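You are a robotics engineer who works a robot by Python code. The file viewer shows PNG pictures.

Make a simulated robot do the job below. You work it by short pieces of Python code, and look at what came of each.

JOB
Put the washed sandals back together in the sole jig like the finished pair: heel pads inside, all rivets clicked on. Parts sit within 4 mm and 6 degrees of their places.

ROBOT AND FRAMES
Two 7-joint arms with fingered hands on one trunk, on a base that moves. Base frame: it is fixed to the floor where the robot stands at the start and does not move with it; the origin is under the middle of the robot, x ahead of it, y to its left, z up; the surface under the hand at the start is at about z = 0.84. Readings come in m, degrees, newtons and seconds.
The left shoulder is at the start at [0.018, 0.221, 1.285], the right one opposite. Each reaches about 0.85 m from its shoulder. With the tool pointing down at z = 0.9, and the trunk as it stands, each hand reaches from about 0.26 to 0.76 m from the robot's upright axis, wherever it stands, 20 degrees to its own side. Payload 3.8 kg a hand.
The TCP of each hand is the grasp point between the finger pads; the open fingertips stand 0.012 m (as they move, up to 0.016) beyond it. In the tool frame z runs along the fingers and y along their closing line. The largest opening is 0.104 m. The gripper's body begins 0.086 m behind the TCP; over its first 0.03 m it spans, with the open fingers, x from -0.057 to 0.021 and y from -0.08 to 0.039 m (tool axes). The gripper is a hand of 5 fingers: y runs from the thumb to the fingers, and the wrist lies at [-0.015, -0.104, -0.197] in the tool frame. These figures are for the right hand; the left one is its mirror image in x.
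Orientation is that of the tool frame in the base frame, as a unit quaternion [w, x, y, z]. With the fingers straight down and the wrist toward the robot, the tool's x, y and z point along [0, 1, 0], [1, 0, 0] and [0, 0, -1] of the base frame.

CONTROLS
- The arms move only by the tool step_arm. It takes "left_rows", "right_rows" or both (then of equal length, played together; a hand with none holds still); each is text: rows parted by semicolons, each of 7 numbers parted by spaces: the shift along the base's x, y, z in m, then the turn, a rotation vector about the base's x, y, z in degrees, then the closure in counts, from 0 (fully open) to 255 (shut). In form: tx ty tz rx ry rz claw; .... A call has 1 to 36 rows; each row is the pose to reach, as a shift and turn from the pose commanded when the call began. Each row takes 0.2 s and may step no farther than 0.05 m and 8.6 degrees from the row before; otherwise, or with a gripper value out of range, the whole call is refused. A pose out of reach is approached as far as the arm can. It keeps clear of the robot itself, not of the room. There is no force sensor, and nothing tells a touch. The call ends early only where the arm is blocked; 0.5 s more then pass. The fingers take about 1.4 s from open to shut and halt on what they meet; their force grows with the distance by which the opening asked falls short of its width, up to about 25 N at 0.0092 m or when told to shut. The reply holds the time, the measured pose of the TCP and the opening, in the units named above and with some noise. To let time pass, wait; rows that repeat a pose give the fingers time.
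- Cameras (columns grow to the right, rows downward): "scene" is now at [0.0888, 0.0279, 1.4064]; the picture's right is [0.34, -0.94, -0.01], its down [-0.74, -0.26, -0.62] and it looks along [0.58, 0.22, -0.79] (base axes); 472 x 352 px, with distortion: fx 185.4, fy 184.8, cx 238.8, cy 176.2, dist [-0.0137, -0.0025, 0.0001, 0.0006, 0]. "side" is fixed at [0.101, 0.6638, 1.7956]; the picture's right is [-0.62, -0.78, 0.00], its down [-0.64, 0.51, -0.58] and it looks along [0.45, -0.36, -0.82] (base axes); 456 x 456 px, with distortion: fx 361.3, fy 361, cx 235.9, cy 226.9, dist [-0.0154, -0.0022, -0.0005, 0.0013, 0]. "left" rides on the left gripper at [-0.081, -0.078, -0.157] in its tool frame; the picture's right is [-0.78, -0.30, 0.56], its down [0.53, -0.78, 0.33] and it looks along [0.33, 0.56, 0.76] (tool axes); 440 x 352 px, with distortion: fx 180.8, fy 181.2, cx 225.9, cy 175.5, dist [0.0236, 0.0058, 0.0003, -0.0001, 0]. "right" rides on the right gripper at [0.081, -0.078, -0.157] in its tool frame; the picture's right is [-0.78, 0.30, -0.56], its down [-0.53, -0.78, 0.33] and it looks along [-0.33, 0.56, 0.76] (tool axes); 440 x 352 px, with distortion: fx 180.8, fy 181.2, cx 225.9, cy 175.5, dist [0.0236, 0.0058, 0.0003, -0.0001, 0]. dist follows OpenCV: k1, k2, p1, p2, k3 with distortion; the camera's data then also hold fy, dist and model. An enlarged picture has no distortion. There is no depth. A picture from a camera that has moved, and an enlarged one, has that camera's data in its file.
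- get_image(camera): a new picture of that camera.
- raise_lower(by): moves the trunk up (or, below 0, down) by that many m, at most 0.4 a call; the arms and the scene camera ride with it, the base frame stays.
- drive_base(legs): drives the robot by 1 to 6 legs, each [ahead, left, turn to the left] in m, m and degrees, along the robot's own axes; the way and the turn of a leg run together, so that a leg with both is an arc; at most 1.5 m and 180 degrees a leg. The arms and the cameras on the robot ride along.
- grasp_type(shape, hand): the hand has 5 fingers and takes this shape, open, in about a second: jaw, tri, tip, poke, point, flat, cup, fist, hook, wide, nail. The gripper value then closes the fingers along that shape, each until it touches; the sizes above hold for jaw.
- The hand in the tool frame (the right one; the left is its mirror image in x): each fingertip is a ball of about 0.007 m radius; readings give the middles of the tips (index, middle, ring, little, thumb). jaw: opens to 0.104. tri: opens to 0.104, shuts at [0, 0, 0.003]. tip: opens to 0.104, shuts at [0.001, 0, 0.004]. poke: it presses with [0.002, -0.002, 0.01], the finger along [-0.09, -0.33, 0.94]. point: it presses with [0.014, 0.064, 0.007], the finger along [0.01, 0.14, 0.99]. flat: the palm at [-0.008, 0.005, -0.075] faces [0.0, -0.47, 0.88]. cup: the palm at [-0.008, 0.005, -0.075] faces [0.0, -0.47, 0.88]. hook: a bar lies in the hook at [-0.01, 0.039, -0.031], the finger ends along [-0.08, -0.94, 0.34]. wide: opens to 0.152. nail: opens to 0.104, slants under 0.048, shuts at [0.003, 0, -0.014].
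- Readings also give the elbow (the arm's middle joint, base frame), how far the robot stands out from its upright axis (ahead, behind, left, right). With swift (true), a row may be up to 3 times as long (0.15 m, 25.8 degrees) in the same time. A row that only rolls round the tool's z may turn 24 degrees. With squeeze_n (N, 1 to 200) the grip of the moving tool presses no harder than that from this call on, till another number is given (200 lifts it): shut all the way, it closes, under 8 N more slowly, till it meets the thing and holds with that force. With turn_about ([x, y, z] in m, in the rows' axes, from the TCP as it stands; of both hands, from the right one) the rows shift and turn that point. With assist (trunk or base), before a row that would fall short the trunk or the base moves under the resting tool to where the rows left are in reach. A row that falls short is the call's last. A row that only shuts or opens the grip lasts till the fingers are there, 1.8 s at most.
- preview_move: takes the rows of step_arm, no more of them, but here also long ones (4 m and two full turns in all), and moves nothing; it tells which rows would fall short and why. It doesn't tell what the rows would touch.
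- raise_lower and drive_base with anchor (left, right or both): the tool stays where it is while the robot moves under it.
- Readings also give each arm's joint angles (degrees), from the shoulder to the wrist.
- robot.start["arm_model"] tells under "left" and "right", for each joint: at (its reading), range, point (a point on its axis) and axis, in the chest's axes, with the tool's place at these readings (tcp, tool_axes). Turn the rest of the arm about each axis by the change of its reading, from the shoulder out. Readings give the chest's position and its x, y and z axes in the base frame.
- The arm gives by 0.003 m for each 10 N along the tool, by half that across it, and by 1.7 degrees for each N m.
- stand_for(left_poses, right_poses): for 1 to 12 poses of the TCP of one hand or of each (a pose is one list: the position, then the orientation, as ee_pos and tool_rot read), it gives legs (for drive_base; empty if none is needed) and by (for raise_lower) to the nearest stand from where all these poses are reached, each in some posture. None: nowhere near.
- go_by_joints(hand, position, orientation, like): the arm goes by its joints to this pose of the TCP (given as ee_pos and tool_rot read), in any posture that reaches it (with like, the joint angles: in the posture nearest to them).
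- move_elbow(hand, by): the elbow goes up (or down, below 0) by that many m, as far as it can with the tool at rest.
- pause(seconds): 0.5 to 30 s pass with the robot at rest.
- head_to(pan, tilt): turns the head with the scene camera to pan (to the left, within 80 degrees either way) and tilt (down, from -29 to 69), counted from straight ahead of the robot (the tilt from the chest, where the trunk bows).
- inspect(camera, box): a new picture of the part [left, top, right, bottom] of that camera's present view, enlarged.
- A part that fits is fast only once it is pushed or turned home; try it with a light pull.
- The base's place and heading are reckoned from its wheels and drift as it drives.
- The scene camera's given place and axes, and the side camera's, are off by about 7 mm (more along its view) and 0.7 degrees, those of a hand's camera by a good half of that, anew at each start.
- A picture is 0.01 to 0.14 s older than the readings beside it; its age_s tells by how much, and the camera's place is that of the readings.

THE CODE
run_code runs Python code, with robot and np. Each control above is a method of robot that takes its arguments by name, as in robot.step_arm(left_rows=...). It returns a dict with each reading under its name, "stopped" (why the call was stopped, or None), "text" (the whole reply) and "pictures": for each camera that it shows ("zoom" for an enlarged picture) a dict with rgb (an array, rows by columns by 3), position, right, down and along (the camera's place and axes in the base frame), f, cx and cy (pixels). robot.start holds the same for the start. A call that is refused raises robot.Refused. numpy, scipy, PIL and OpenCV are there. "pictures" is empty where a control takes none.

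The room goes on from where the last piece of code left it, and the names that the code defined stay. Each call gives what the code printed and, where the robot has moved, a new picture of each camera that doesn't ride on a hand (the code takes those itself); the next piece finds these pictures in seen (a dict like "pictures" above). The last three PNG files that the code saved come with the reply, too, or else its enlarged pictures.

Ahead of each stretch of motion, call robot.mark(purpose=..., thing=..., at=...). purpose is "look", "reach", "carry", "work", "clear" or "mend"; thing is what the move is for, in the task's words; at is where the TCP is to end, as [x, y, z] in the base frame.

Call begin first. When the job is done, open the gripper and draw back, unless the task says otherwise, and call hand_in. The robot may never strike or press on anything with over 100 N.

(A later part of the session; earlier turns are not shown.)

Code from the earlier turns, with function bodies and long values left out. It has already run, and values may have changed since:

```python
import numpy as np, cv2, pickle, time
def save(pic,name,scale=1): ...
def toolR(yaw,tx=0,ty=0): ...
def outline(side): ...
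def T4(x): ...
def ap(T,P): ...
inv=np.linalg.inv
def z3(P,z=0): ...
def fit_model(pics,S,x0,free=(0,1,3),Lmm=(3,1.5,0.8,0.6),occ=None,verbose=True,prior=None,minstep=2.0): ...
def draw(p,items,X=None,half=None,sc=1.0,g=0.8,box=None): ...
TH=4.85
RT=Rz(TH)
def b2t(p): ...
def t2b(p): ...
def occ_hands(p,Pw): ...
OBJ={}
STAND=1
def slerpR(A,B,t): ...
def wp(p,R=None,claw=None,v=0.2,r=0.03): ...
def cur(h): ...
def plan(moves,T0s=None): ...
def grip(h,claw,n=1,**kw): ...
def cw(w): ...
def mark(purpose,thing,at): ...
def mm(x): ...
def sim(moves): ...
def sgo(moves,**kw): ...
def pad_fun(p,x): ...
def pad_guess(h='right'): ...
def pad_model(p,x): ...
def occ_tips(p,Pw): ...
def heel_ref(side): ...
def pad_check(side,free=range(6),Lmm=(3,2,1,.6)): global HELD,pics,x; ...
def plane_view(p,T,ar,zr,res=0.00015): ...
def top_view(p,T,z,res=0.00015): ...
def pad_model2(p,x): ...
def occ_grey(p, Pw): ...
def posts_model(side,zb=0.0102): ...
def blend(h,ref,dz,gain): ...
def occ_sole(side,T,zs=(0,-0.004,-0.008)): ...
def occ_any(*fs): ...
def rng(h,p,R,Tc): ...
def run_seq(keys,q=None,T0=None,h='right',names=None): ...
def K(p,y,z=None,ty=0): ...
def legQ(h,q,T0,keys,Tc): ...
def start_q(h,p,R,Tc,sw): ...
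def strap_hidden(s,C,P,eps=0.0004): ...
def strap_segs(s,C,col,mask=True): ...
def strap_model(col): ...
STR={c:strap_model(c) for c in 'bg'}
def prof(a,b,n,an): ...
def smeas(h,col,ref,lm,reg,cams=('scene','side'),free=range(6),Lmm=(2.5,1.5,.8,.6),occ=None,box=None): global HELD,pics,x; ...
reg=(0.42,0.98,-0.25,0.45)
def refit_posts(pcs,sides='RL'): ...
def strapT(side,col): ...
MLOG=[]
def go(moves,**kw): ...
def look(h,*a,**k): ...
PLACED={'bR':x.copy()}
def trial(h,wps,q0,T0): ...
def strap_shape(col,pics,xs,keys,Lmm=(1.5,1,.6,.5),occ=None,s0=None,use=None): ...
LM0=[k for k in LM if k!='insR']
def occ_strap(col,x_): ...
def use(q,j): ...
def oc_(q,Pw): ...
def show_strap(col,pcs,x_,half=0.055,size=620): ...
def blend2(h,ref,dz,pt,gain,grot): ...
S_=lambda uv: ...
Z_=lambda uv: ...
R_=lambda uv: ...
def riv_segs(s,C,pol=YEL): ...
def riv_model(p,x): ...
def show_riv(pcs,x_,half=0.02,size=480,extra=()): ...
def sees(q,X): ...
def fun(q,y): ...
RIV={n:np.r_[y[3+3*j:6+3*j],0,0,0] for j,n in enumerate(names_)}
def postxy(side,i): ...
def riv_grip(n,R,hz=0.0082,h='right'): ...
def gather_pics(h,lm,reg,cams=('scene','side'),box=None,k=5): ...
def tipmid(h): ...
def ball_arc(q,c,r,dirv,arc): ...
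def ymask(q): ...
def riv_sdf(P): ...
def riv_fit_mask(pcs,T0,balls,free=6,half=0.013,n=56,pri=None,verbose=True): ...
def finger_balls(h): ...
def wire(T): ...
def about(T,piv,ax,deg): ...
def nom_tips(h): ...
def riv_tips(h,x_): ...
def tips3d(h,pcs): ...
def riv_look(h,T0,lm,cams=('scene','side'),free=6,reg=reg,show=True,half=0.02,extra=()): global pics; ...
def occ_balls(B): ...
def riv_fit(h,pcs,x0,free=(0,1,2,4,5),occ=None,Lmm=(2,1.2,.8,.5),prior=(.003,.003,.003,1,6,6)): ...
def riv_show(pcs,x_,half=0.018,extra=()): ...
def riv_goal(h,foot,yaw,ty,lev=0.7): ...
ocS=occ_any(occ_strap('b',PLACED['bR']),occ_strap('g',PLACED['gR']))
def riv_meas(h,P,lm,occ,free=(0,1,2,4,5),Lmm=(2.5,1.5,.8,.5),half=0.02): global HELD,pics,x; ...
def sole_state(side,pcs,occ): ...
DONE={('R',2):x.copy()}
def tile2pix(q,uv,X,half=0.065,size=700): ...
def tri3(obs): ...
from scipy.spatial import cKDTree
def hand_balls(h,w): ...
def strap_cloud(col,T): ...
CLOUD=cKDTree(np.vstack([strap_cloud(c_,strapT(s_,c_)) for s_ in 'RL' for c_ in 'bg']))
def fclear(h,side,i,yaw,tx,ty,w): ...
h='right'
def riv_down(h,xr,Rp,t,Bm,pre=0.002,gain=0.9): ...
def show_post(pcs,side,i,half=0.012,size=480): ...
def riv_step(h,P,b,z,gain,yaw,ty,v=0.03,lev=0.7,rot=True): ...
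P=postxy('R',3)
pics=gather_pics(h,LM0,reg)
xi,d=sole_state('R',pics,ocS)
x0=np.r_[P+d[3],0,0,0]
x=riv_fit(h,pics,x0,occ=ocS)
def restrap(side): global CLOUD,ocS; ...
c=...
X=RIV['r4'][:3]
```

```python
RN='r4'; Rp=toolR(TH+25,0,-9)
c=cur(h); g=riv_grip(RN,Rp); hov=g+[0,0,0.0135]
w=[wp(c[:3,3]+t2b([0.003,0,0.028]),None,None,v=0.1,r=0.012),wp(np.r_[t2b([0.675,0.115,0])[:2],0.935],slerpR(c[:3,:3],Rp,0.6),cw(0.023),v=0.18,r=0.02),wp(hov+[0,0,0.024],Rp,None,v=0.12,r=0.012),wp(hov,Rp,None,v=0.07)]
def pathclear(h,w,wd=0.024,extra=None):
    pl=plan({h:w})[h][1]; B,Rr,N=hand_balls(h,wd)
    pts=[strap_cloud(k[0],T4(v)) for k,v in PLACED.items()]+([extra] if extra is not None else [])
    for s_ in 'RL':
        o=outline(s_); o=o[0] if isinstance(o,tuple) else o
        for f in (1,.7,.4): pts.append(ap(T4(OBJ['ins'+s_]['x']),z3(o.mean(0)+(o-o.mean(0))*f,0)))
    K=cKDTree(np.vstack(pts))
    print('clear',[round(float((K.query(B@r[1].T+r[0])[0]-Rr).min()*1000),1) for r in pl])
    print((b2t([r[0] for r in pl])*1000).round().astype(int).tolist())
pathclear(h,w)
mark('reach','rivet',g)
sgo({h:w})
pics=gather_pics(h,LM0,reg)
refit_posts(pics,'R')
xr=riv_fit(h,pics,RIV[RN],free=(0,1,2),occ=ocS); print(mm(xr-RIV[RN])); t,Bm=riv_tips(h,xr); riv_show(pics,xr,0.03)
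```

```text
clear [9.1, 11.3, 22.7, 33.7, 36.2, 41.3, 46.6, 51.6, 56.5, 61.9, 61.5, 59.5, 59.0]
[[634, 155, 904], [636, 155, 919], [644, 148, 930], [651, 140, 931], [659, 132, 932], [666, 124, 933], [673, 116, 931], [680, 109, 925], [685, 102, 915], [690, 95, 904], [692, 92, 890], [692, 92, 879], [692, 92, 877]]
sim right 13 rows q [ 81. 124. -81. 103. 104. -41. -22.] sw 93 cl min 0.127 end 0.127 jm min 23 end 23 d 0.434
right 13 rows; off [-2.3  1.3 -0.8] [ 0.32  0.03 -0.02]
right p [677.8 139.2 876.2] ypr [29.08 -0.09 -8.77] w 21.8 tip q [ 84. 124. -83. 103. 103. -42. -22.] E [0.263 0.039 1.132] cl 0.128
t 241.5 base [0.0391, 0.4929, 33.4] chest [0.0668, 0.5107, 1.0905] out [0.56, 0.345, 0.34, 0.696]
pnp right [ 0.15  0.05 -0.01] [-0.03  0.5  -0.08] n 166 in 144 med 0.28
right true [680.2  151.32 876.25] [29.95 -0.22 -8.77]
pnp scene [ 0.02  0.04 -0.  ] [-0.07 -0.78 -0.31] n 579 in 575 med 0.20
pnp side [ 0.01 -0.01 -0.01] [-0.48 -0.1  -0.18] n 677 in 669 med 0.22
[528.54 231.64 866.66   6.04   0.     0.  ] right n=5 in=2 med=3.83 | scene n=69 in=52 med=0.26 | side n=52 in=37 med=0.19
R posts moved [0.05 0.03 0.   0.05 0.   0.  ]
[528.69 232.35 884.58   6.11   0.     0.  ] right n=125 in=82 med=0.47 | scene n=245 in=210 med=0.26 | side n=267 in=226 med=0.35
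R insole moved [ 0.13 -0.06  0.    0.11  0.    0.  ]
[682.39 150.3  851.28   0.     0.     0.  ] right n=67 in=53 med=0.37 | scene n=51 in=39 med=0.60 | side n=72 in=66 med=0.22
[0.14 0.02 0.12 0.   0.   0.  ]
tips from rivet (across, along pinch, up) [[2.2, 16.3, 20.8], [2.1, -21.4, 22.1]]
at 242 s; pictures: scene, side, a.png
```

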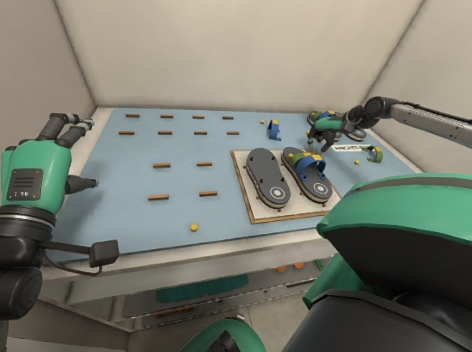

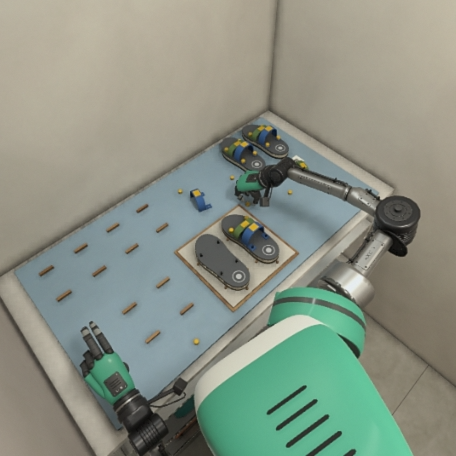

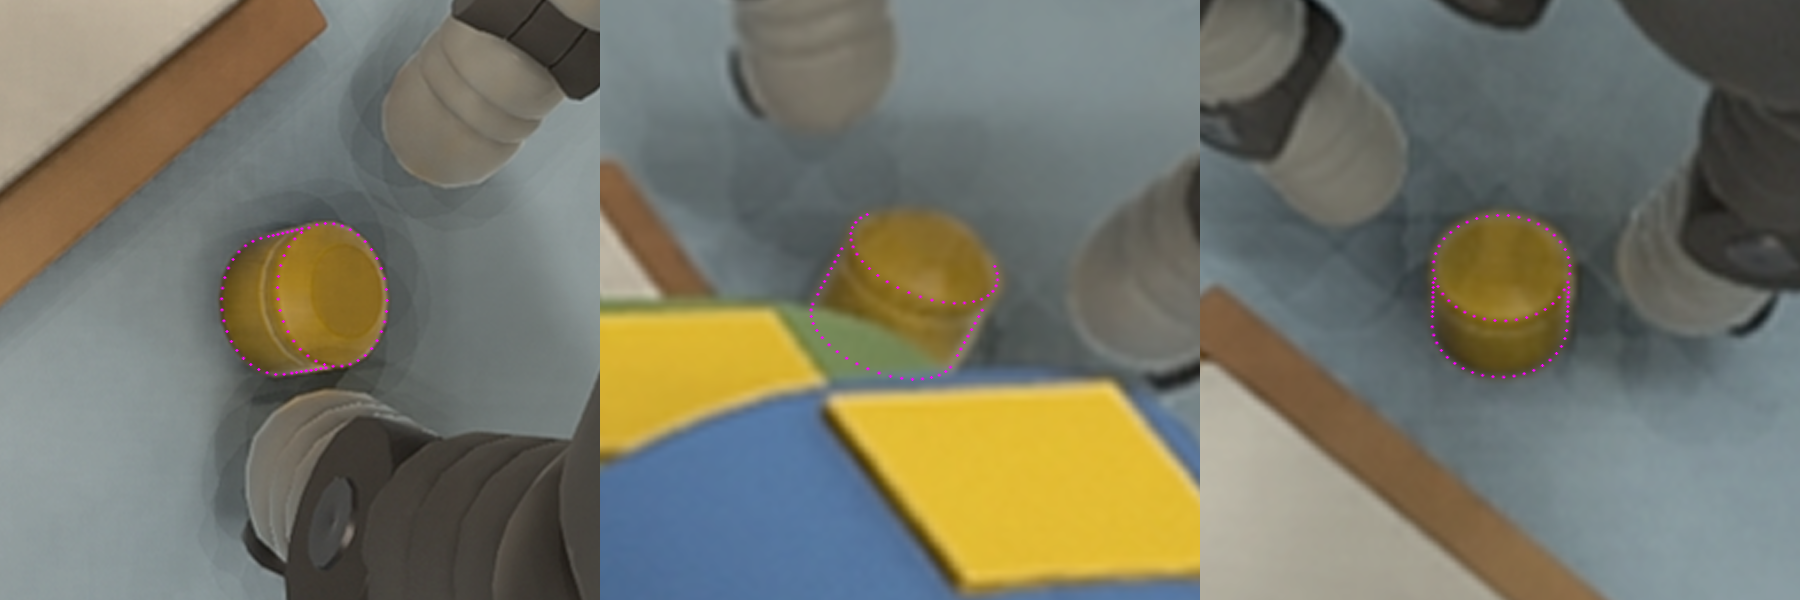

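```python
RIV[RN]=xr
def riv_center(h,Rp,t,Bm,z,gain=0.85,bias=-0.0002,v=0.04):
    c=cur(h); sx=1 if h=='right' else -1; d=-Bm@np.array([t[:,0].mean()-bias*sx,t[:,1].mean()+0.0005,0])*gain; p_=c[:3,3]+d; p_[2]=z
    R_=slerpR(c[:3,:3],Rp,0.5); dz=c[2,3]-z
    return [wp(np.r_[p_[:2],c[2,3]-0.4*dz],R_,None,v=v,r=0.003),wp(p_,R_,None,v=v)]
sgo({h:riv_center(h,Rp,t,Bm,0.8675)})
pics=gather_pics(h,LM0,reg)
xr=riv_fit(h,pics,RIV[RN],free=(0,1,2),occ=ocS); print(mm(xr-RIV[RN])); t,Bm=riv_tips(h,xr); tips3d(h,pics); riv_show(pics,xr,0.03)
```

```text
sim right 3 rows q [ 83. 123. -84. 102. 103. -40. -22.] sw 93 cl min 0.118 end 0.118 jm min 24 end 24 d 0.436
right 3 rows; off [ 2.7 -1.2  0.7] [-0.36 -0.    0.05]
right p [683.  137.1 868.1] ypr [29.09  0.2  -9.2 ] w 21.8 tip q [ 83. 122. -84. 102. 103. -40. -22.] E [0.268 0.039 1.128] cl 0.118
t 242.4 base [0.0392, 0.4929, 33.4] chest [0.0669, 0.5106, 1.0905] out [0.56, 0.345, 0.34, 0.701]
pnp right [ 0.13 -0.03 -0.04] [-0.42  0.15 -0.59] n 132 in 124 med 0.37
right true [684.81 148.99 867.54] [30.    0.15 -9.16]
pnp scene [ 0.02  0.04 -0.  ] [-0.13 -0.76 -0.28] n 594 in 589 med 0.21
pnp side [ 0.01 -0.   -0.01] [-0.44 -0.   -0.16] n 690 in 682 med 0.21
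[682.38 150.26 851.24   0.     0.     0.  ] right n=69 in=49 med=0.50 | scene n=50 in=27 med=0.59 | side n=71 in=61 med=0.29
[-0.02 -0.05 -0.03  0.    0.    0.  ]
tips from rivet (across, along pinch, up) [[-2.1, 19.2, 12.0], [-2.3, -18.5, 13.6]]
tips in tool [[0.6, 17.9, 4.0], [-0.0, -19.4, 3.5]]
at 242 s; pictures: scene, side, a.png
```

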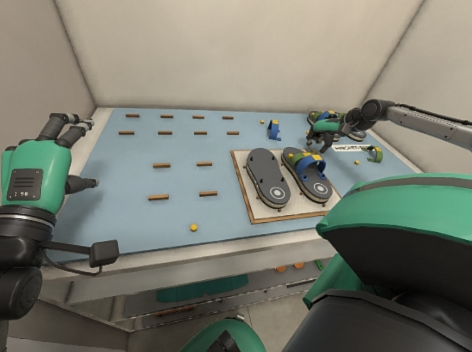

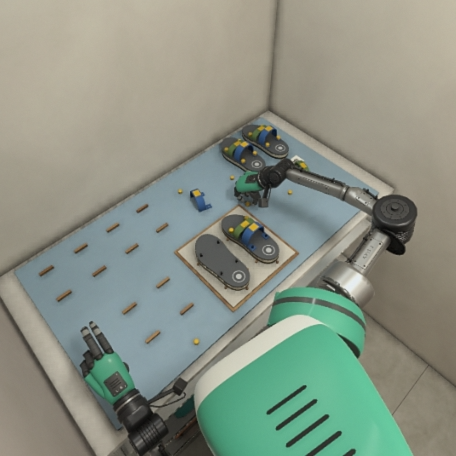

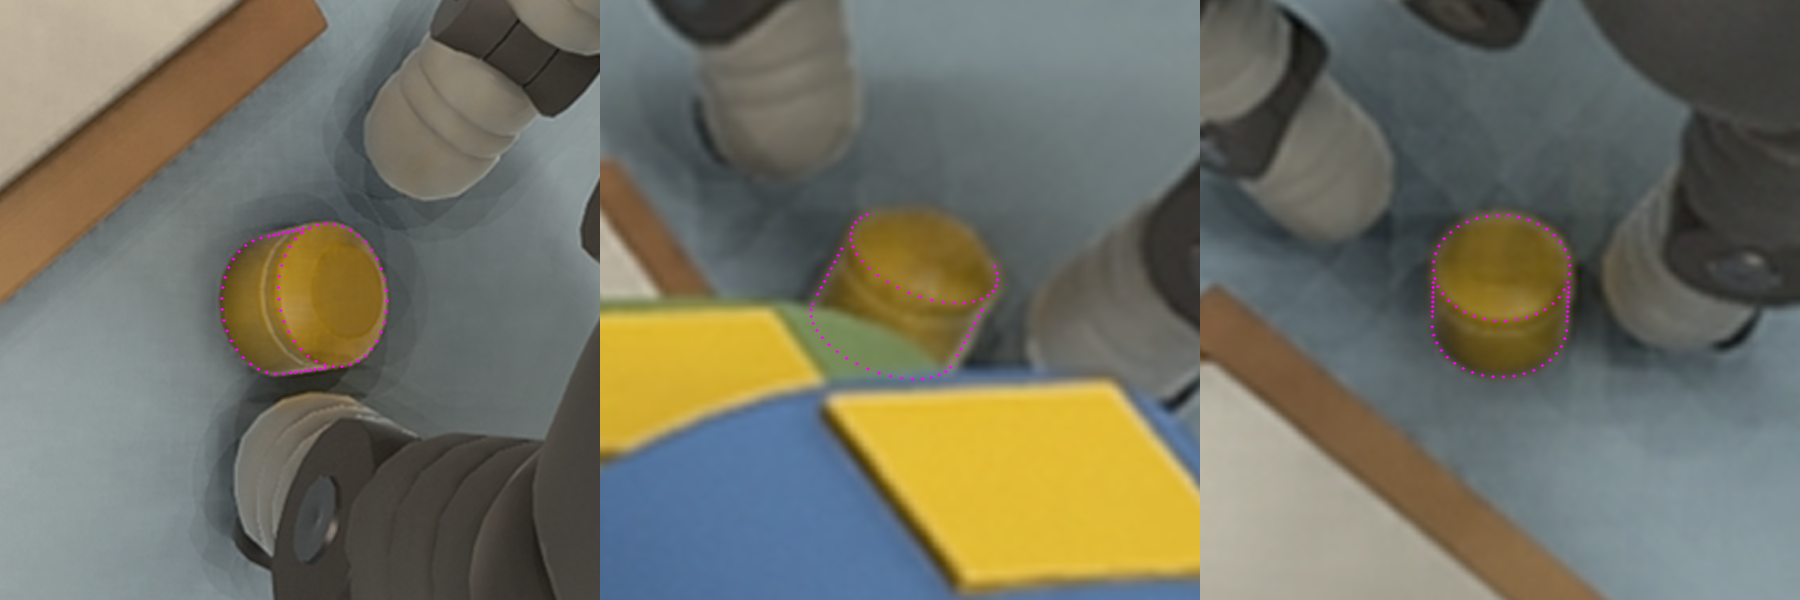

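```python
E=[m for m in MLOG if m['h']=='right'][-26:]
cmd=np.zeros(3); base=None
for m in E:
    d=m['rows'][-1][0]-m['start'][0]; cmd=cmd+d
    if m['true'] is None: print('   -',(d*1000).round(1)); continue
    if base is None: base=m['true'][:3,3]-cmd
    print('move',(d*1000).round(1),'true-cmd',((m['true'][:3,3]-cmd-base)*1000).round(1),'read-cmd',((m['read'][:3,3]-cmd-base)*1000).round(1),len(m['rows']))
save(pics[0]['rgb'][::2,::2],'a.png')
```

```text
move [-2.1 -3.4  6. ] true-cmd [0. 0. 0.] read-cmd [-0.3 -1.1  0.3] 5
move [ 3.9  7.9 -0.5] true-cmd [-1.1  0.3  0.3] read-cmd [-1.8  0.1 -1.1] 6
move [  1.    0.1 -11.4] true-cmd [-0.6  0.2  2.3] read-cmd [-1.5 -0.7  1.6] 5
move [ 0.  0. 10.] true-cmd [-0.1 -1.3 -0. ] read-cmd [-0.1 -1.9 -1.7] 5
move [ 51.1 256.6  45.1] true-cmd [ 1.5 -0.4  0.1] read-cmd [ 1.  -1.7  0.6] 15
move [-1.1 -0.7 -5.3] true-cmd [ 0.7 -0.2 -0.5] read-cmd [ 1.1 -2.1 -0.9] 4
move [ 0.5 -0.2 -5.5] true-cmd [ 0.8 -0.7  0.4] read-cmd [ 0.1 -1.6  0.7] 5
move [-0.2  0.1 -6.8] true-cmd [0.5 0.5 1.2] read-cmd [0.5 0.  1.4] 5
move [ 0.   0.  -4.5] true-cmd [ 0.3 -0.1  3.2] read-cmd [ 0.2 -1.5  3.8] 5
move [0. 0. 6.] true-cmd [ 0.3 -0.1 -1.7] read-cmd [-0.4 -0.6 -1.9] 5
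move [0.  0.  3.8] true-cmd [-0.4 -0.8 -0.9] read-cmd [-1.4 -1.3 -1.5] 4
move [ 0.4 -0.2 -3.8] true-cmd [-0.2 -0.7 -0.5] read-cmd [-0.5 -1.2  0. ] 3
move [112.7 -56.6 -24.2] true-cmd [-0.6 -1.1 -0.6] read-cmd [-0.8 -2.1 -0.4] 9
move [  0.5   0.3 -13.6] true-cmd [-1.   0.3  0.6] read-cmd [-1.6  0.3  0. ] 4
move [-108.6   -7.8   51.8] true-cmd [ 0.2 -0.9 -0.3] read-cmd [ 0.3 -1.4  0.4] 10
move [-0.8  0.7 -3.5] true-cmd [ 0.5 -1.1 -0.4] read-cmd [-0.5 -2.4 -1.9] 2
move [-0.6  0.3 -5.5] true-cmd [0.7 0.6 1.5] read-cmd [-0.2  0.8  1.1] 3
move [-0.6 -1.7  0. ] true-cmd [-0.7 -0.5 -0.3] read-cmd [-0.8 -1.5 -0.3] 2
move [ 0.8  0.4 -7.2] true-cmd [-0.6 -0.1  1.9] read-cmd [-1.1 -0.5  1. ] 4
move [ 0.3  0.  -4. ] true-cmd [-4.  -0.3  3.4] read-cmd [-4.  -0.1  3. ] 3
move [0.8 0.5 6. ] true-cmd [-0.3 -1.1 -0.1] read-cmd [-0.5 -3.  -0.9] 4
move [ 1.9 -0.9  0. ] true-cmd [-0.5 -1.5 -0.6] read-cmd [-0.8 -2.5 -1.1] 2
move [0. 0. 4.] true-cmd [-0.2 -0.1 -0.6] read-cmd [-0.5 -0.6 -0.8] 3
move [-0.1  1.  -4. ] true-cmd [ 0.2 -0.7 -0.1] read-cmd [ 0.1 -2.  -0.1] 3
move [ 63.7 -58.1 -24.1] true-cmd [-1.8  0.3 -0.5] read-cmd [-2.1 -0.6 -0.6] 13
move [ 2.5 -0.9 -8.7] true-cmd [ 0.4 -1.2 -0.4] read-cmd [ 0.6 -1.7  0.2] 3
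at 242 s; pictures: a.png
```

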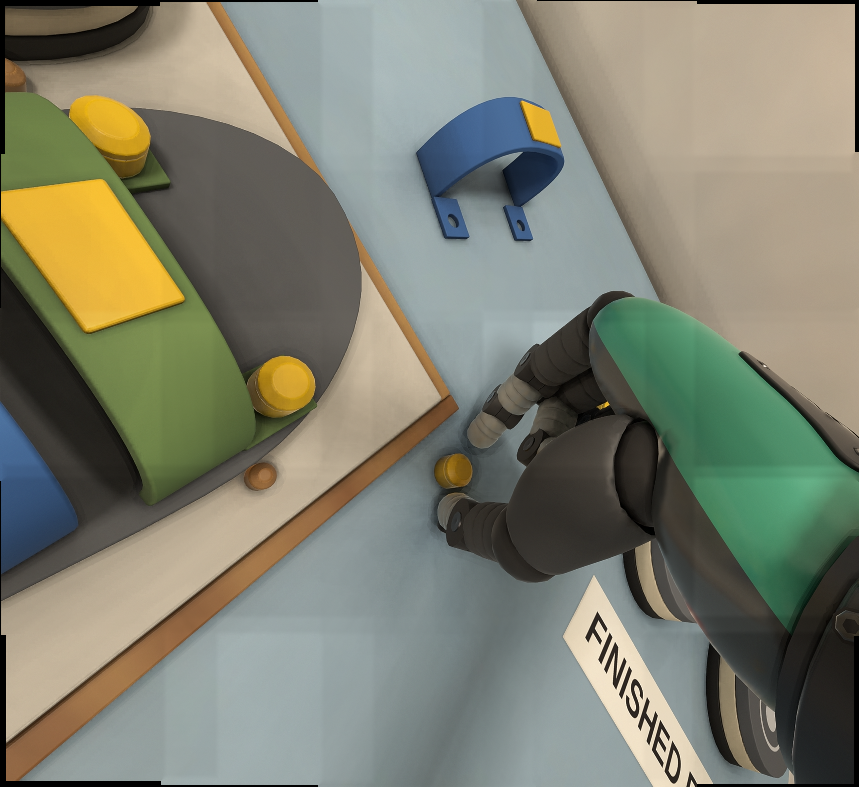

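```python
CHAIN={'right':0,'left':0}
def expect(h,n=14,verbose=False):
    """where the tool stands on average for the pose last commanded"""
    E=[m for m in MLOG[CHAIN[h]:] if m['h']==h and m['stand']==STAND][-n:]; cmd=np.zeros(3); o=[]
    for m in E:
        cmd=cmd+m['rows'][-1][0]-m['start'][0]
        if m['true'] is not None: o.append(m['true'][:3,3]-cmd)
    T=cur(h).copy()
    if o:
        o=np.array(o); md=np.median(o,0); wgt=1/(1+((o-md)/0.001)**2); wgt*=np.linspace(0.5,1,len(o))[:,None]; e=cmd+(o*wgt).sum(0)/wgt.sum(0)
        if verbose: print('now off its mean by',((T[:3,3]-e)*1000).round(1),'n',len(o))
        T[:3,3]=e
    return T
_plan0=plan
def plan(moves,T0s=None):
    return _plan0(moves,T0s if T0s is not None else {h:expect(h) for h in moves})
expect(h,verbose=True)
w=riv_center(h,Rp,t,Bm,0.8510+0.0135-0.002,gain=1.0,v=0.025)
print([(a['p']*1000).round(1) for a in w],(expect(h)[:3,3]*1000).round(1))
sgo({h:w})
pics=gather_pics(h,LM0,reg); expect(h,verbose=True)
xr=riv_fit(h,pics,RIV[RN],free=(0,1,2),occ=ocS); print(mm(xr-RIV[RN])); t,Bm=riv_tips(h,xr); riv_show(pics,xr,0.03)
```

```text
now off its mean by [ 0.6 -0.6 -0.2] n 14
[array([683.1, 150.3, 865.5]), array([683.1, 150.3, 862.5])] [684.2 149.6 867.7]
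sim right 3 rows q [ 83. 123. -84. 102. 102. -39. -22.] sw 93 cl min 0.113 end 0.113 jm min 24 end 24 d 0.437
right 3 rows; off [-0.3  0.4 -0.2] [-0.03 -0.11  0.06]
right p [681.  138.9 862.9] ypr [29.07  0.04 -9.2 ] w 21.6 tip q [ 83. 122. -84. 102. 102. -40. -22.] E [0.266 0.037 1.132] cl 0.114
t 243.3 base [0.0392, 0.4929, 33.4] chest [0.0663, 0.5108, 1.0906] out [0.56, 0.345, 0.34, 0.698]
pnp right [ 0.08  0.08 -0.03] [-0.29  0.14  1.29] n 112 in 107 med 0.30
right true [683.1  150.42 864.37] [29.9  -0.05 -9.26]
pnp scene [ 0.02  0.03 -0.  ] [-0.1  -0.9  -0.29] n 590 in 587 med 0.21
pnp side [ 0.01 -0.   -0.01] [-0.44 -0.01 -0.17] n 700 in 692 med 0.21
now off its mean by [-0.1  0.   1.8] n 14
[682.39 150.24 851.24   0.     0.     0.  ] right n=69 in=47 med=0.50 | scene n=51 in=27 med=0.61 | side n=71 in=59 med=0.26
[-0.   -0.06 -0.04  0.    0.    0.  ]
tips from rivet (across, along pinch, up) [[0.0, 18.4, 8.9], [-0.1, -19.4, 10.4]]
at 243 s; pictures: scene, side, a.png
```

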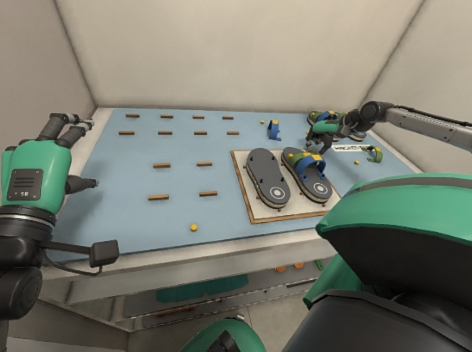

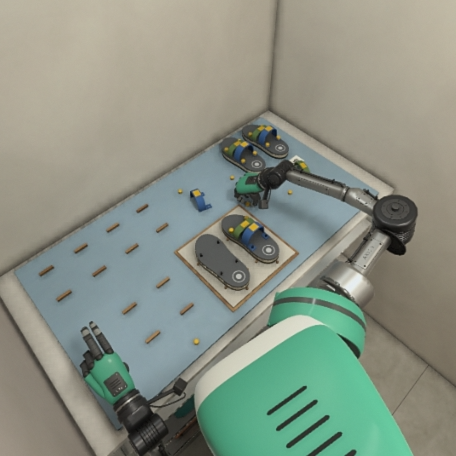

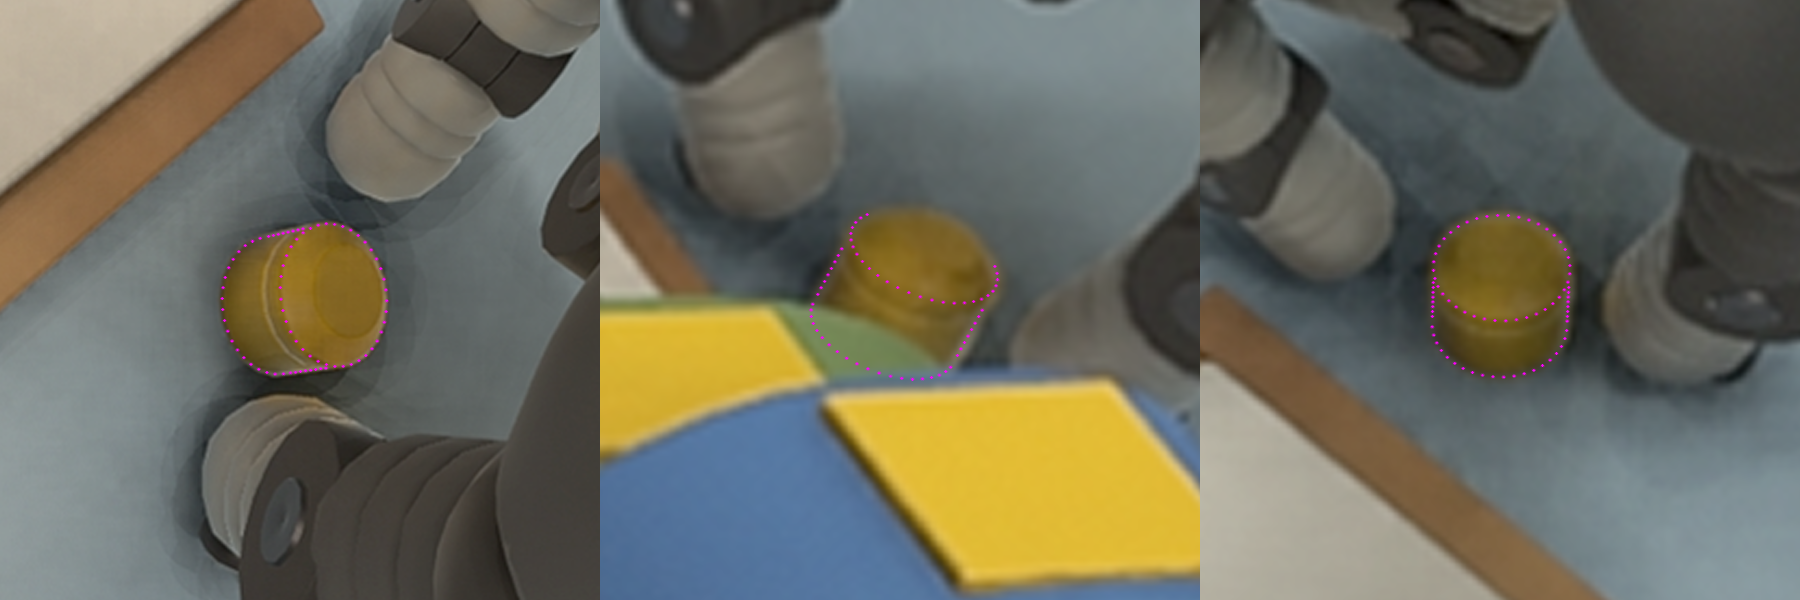

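```python
grip(h,255,squeeze_n=4)
pics=gather_pics(h,LM0,reg)
x=riv_fit(h,pics,xr,occ=ocS); print(mm(x-xr)); t,Bm=riv_tips(h,x); riv_show(pics,x,0.025)
```

```text
right w 5.3 [[0.7, 13.1, 4.1], [-8.4, -3.9, -46.5], [-25.1, -6.5, -55.1], [-36.2, -8.2, -62.0], [-0.8, -12.5, 4.7]]
pnp right [ 0.07 -0.01 -0.08] [-0.98  0.27 -0.66] n 123 in 115 med 0.36
right true [683.53 150.93 865.14] [29.92 -0.14 -9.25]
pnp scene [0.02 0.03 0.  ] [-0.15 -0.89 -0.25] n 595 in 591 med 0.21
pnp side [ 0.01 -0.   -0.01] [-0.44 -0.01 -0.17] n 695 in 688 med 0.21
[683.36 151.18 851.85   0.    -1.42   1.79] right n=47 in=34 med=0.45 | scene n=33 in=24 med=0.55 | side n=48 in=46 med=0.28
[ 0.97  0.94  0.62  0.   -1.42  1.79]
tips from rivet (across, along pinch, up) [[-0.1, 13.1, 9.0], [-0.2, -12.5, 10.5]]
at 244 s; pictures: scene, side, a.png
```

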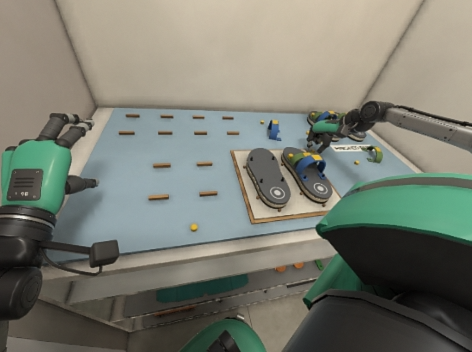

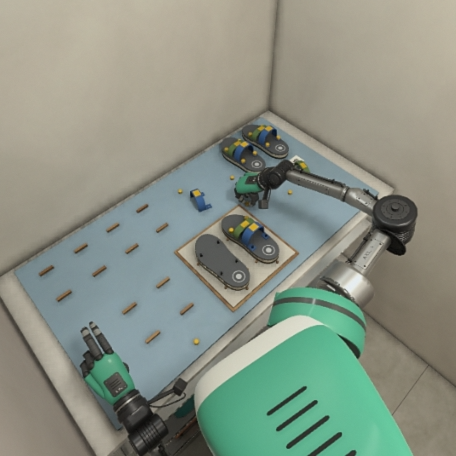

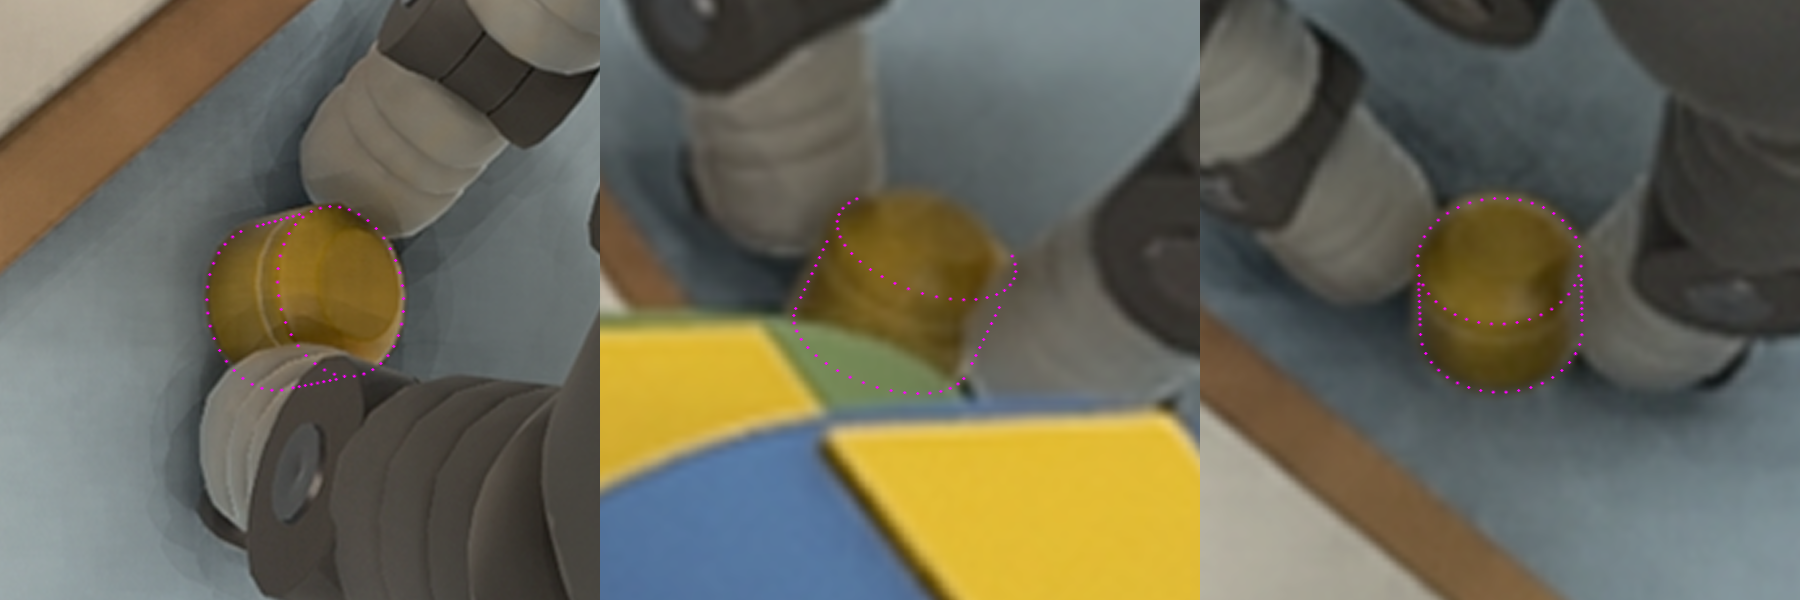

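```python
HELD=inv(cur(h))@T4(x); SIDE,PI,YAW,TY='R',0,TH+88,-9; P=postxy(SIDE,PI); c=cur(h)
p1,R1=riv_goal(h,P+[0,0,0.0135],YAW,TY,lev=0.5)
w=[wp(c[:3,3]+[0,0,0.10],slerpR(c[:3,:3],R1,0.25),None,v=0.12,r=0.045),wp(np.r_[(p1+t2b([-0.008,0,0]))[:2],0.975],R1,None,v=0.18,r=0.03),wp(p1+t2b([-0.002,0,0.012]),R1,None,v=0.1,r=0.006),wp(p1,R1,None,v=0.06)]
pathclear(h,w,0.012); print(b2t(P),b2t(p1))
sim({h:w})
```

```text
clear [57.1, 62.2, 67.6, 75.8, 81.0, 73.5, 52.6, 37.7, 23.3, 24.7, 23.5, 11.9, 8.1, 8.3, 7.9]
[[693, 92, 867], [694, 92, 886], [694, 92, 910], [693, 93, 934], [683, 101, 957], [662, 118, 967], [637, 137, 969], [612, 157, 970], [588, 176, 972], [563, 196, 973], [543, 213, 966], [542, 215, 945], [544, 215, 927], [546, 215, 917], [546, 215, 914]]
[0.5456 0.2156 0.8877] [0.546  0.2154 0.9144]
sim right 15 rows q [101. 134. -85. 121. 128. -74. -79.] sw 78 cl min 0.117 end 0.169 jm min 13 end 13 d 0.358
at 244 s; pictures: none, as the robot has not moved
```

```python
mark('carry','rivet',riv_goal(h,P,YAW,TY,0.5)[0])
sgo({h:w})
b=riv_meas(h,P,LM0,ocS); expect(h,verbose=True); t,Bm=riv_tips(h,x)
```

```text
sim right 15 rows q [101. 134. -85. 121. 128. -74. -79.] sw 78 cl min 0.117 end 0.169 jm min 13 end 13 d 0.358
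right 15 rows; off [-0.6 -0.3 -1.2] [-0.07  0.24 -0.06]
right p [525.8 251.2 913.9] ypr [91.8  -1.16 -8.7 ] w 9.0 tip q [101. 134. -84. 121. 128. -74. -78.] E [0.2   0.038 1.089] cl 0.170
t 247.3 base [0.0391, 0.4929, 33.4] chest [0.0685, 0.5097, 1.0886] out [0.56, 0.345, 0.34, 0.611]
pnp right [ 0.03  0.09 -0.03] [-0.51  0.77  0.09] n 282 in 236 med 0.38
right true [525.94 261.24 914.19] [92.61 -1.22 -8.77]
pnp scene [0.03 0.03 0.  ] [-0.19 -0.84 -0.18] n 567 in 564 med 0.25
pnp side [ 0.01 -0.01 -0.01] [-0.43 -0.01 -0.14] n 715 in 706 med 0.20
[525.69 262.05 900.19  62.8    0.46  -3.01] right n=44 in=35 med=0.40 | scene n=33 in=24 med=0.38 | side n=33 in=26 med=0.31
[525.47 262.27 900.47  62.8    0.46  -3.01] scene n=33 in=24 med=0.40 | side n=34 in=27 med=0.30
fixed cams differ [-0.2   0.24  0.28]
in hand change [ 0.06  0.71 -0.58  0.    0.93 -4.11]
foot from seat (u,v,z) [ 0.25  1.16 12.66] axis [-1.2 -2.8]
now off its mean by [ 0.1  0.4 -0.2] n 14
tips from rivet (across, along pinch, up) [[-0.1, 11.3, 9.8], [-0.2, -14.2, 10.8]]
at 247 s; pictures: scene, side, a.png
```

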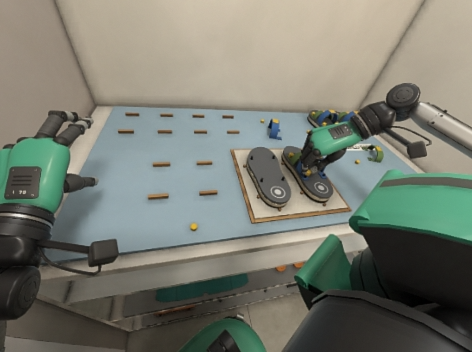

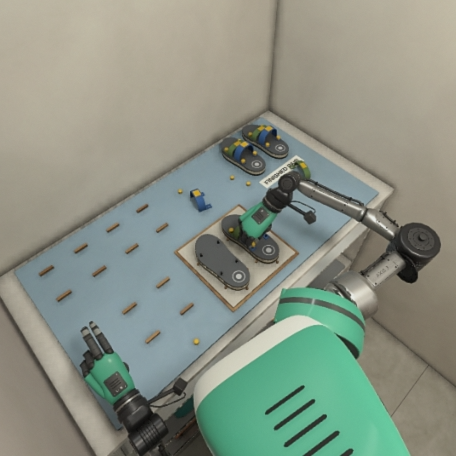

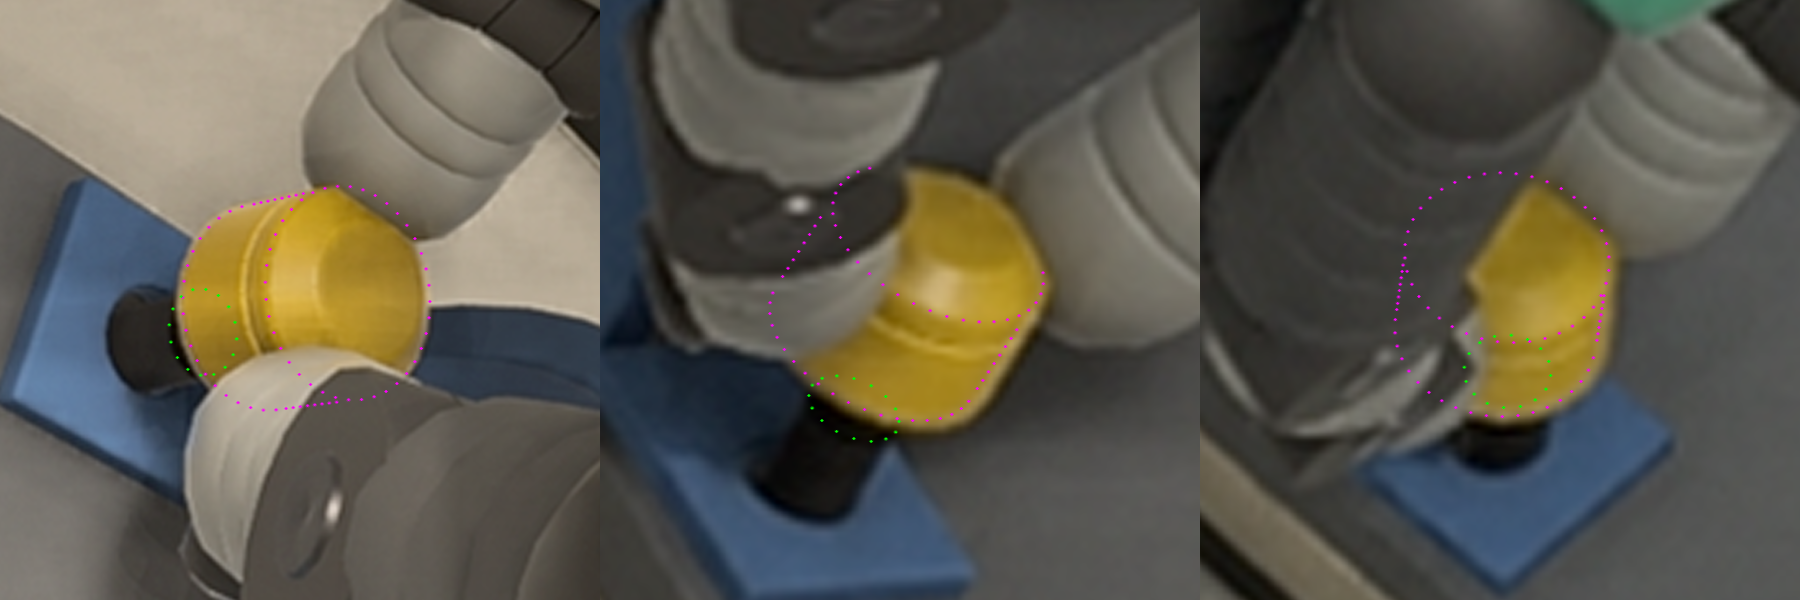

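```python
def riv_insert(h,P,yaw,ty,z=0.004,bias=(0,0),lev=0.6):
    off=t2b([bias[0],bias[1],0]); p1,R1=riv_goal(h,P+off+[0,0,0.0102],yaw,ty,lev); p2=p1+[0,0,z-0.0102]
    return [wp(p1,R1,None,v=0.015,r=0.0005),wp(p2,R1,None,v=0.015)]
w=riv_insert(h,P,YAW,TY,bias=(0,0.0002))
sgo({h:w})
b=riv_meas(h,P,LM0,ocS); expect(h,verbose=True); t,Bm=riv_tips(h,x)
```

```text
sim right 5 rows q [100. 134. -84. 122. 126. -74. -77.] sw 79 cl min 0.165 end 0.165 jm min 13 end 13 d 0.354
right 5 rows; off [-1.2 -0.1  0.4] [-0.   -0.13 -0.31]
right p [524.4 250.6 905.6] ypr [91.81  1.05 -8.26] w 9.0 tip q [100. 134. -84. 122. 126. -74. -77.] E [0.204 0.039 1.09 ] cl 0.167
t 248.4 base [0.0391, 0.4929, 33.4] chest [0.0686, 0.5097, 1.0886] out [0.56, 0.345, 0.34, 0.605]
pnp right [ 0.16  0.07 -0.09] [1.55 1.19 0.01] n 264 in 235 med 0.32
right true [526.47 261.48 905.85] [92.75  0.94 -8.32]
pnp scene [0.03 0.03 0.  ] [-0.28 -0.8  -0.21] n 559 in 556 med 0.25
pnp side [ 0.01 -0.   -0.01] [-0.42  0.01 -0.14] n 742 in 734 med 0.20
[525.89 261.49 892.13  62.8    0.81  -1.15] right n=40 in=34 med=0.34 | scene n=31 in=22 med=0.43 | side n=31 in=30 med=0.35
[526.08 261.29 891.99  62.8    0.81  -1.15] scene n=32 in=21 med=0.50 | side n=30 in=29 med=0.20
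fixed cams differ [ 0.17 -0.21 -0.14]
in hand change [-0.04 -0.48  0.09  0.    1.03 -0.23]
foot from seat (u,v,z) [0.59 0.36 4.4 ] axis [ 0.1 -1.4]
now off its mean by [0.5 0.6 0.3] n 14
tips from rivet (across, along pinch, up) [[-0.2, 10.9, 9.3], [-0.4, -13.3, 11.3]]
at 248 s; pictures: scene, side, a.png
```

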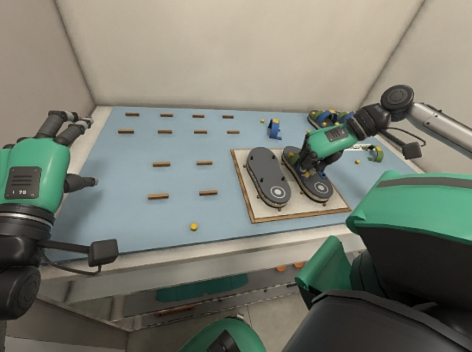

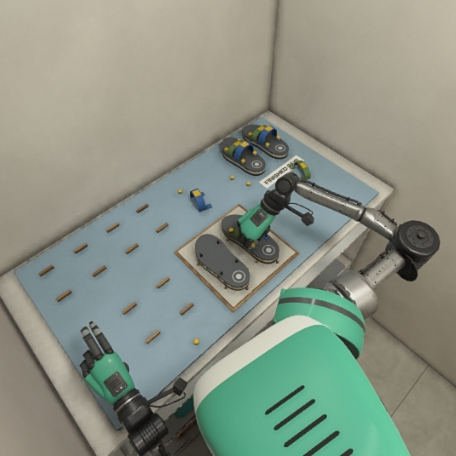

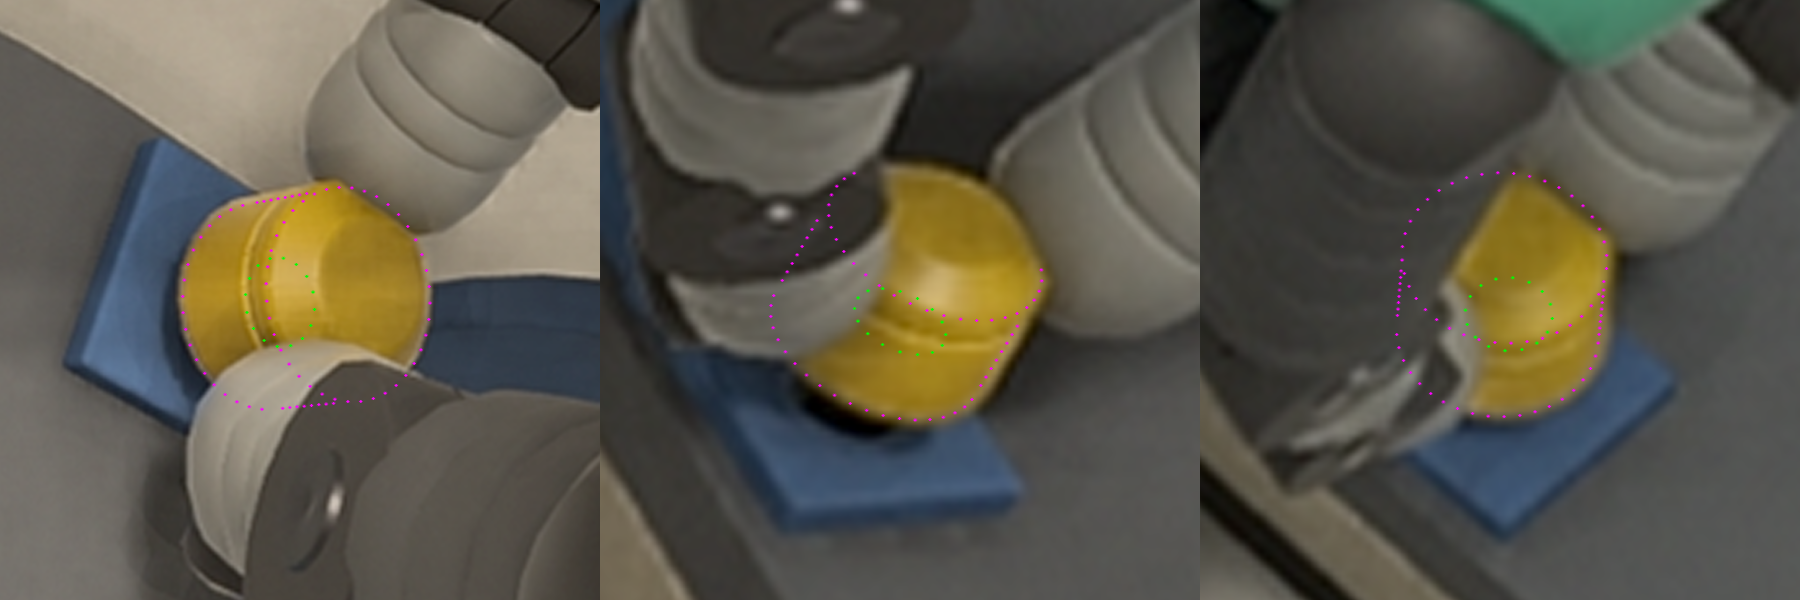

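```python
e=expect(h); mark('work','rivet',e[:3,3]+[0,0,-0.0045])
sgo({h:[wp(np.r_[e[:2,3],cur(h)[2,3]-b[2]-0.0038],None,None,v=0.015)]},squeeze_n=10)
b=riv_meas(h,P,LM0,ocS); expect(h,verbose=True); t,Bm=riv_tips(h,x); xi,d=sole_state('R',pics[1:],ocS)
```

```text
sim right 5 rows q [100. 134. -86. 122. 126. -72. -78.] sw 79 cl min 0.157 end 0.157 jm min 13 end 13 d 0.352
right 5 rows; off [2.4 0.6 2.3] [-0.03 -0.11  0.13]
right p [526.3 250.6 899.7] ypr [91.94  1.08 -8.36] w 9.4 tip q [100. 134. -85. 122. 126. -73. -77.] E [0.204 0.039 1.09 ] cl 0.162
t 249.9 base [0.0392, 0.4929, 33.4] chest [0.0682, 0.5098, 1.0886] out [0.56, 0.345, 0.34, 0.605]
pnp right [0.14 0.09 0.  ] [-0.08  1.52  0.36] n 259 in 237 med 0.38
right true [526.76 261.74 900.35] [92.79  0.93 -8.39]
pnp scene [0.02 0.04 0.01] [-0.2  -0.75 -0.05] n 531 in 530 med 0.26
pnp side [ 0.01 -0.   -0.01] [-0.41 -0.   -0.15] n 747 in 739 med 0.19
[525.76 261.16 888.18  62.85  -0.58  -0.53] right n=40 in=32 med=0.23 | scene n=32 in=28 med=0.29 | side n=29 in=29 med=0.35
[526.08 260.74 887.66  62.85  -0.58  -0.53] scene n=33 in=28 med=0.18 | side n=28 in=28 med=0.15
fixed cams differ [ 0.28 -0.45 -0.52]
in hand change [-0.37 -0.7   1.36  0.   -1.33  0.66]
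foot from seat (u,v,z) [ 0.49 -0.07  0.25] axis [-0.8 -0.1]
now off its mean by [0.8 0.7 2.6] n 14
tips from rivet (across, along pinch, up) [[-0.6, 11.6, 8.0], [-0.8, -11.4, 9.9]]
[528.78 232.31 884.43   6.05   0.08  -0.02] scene n=160 in=154 med=0.15 | side n=164 in=161 med=0.20
insole at the posts moved [[0.1, -0.0, -0.1], [0.1, -0.0, -0.2], [0.1, -0.1, -0.1], [0.1, -0.1, -0.2]]
at 250 s; pictures: scene, side, a.png
```

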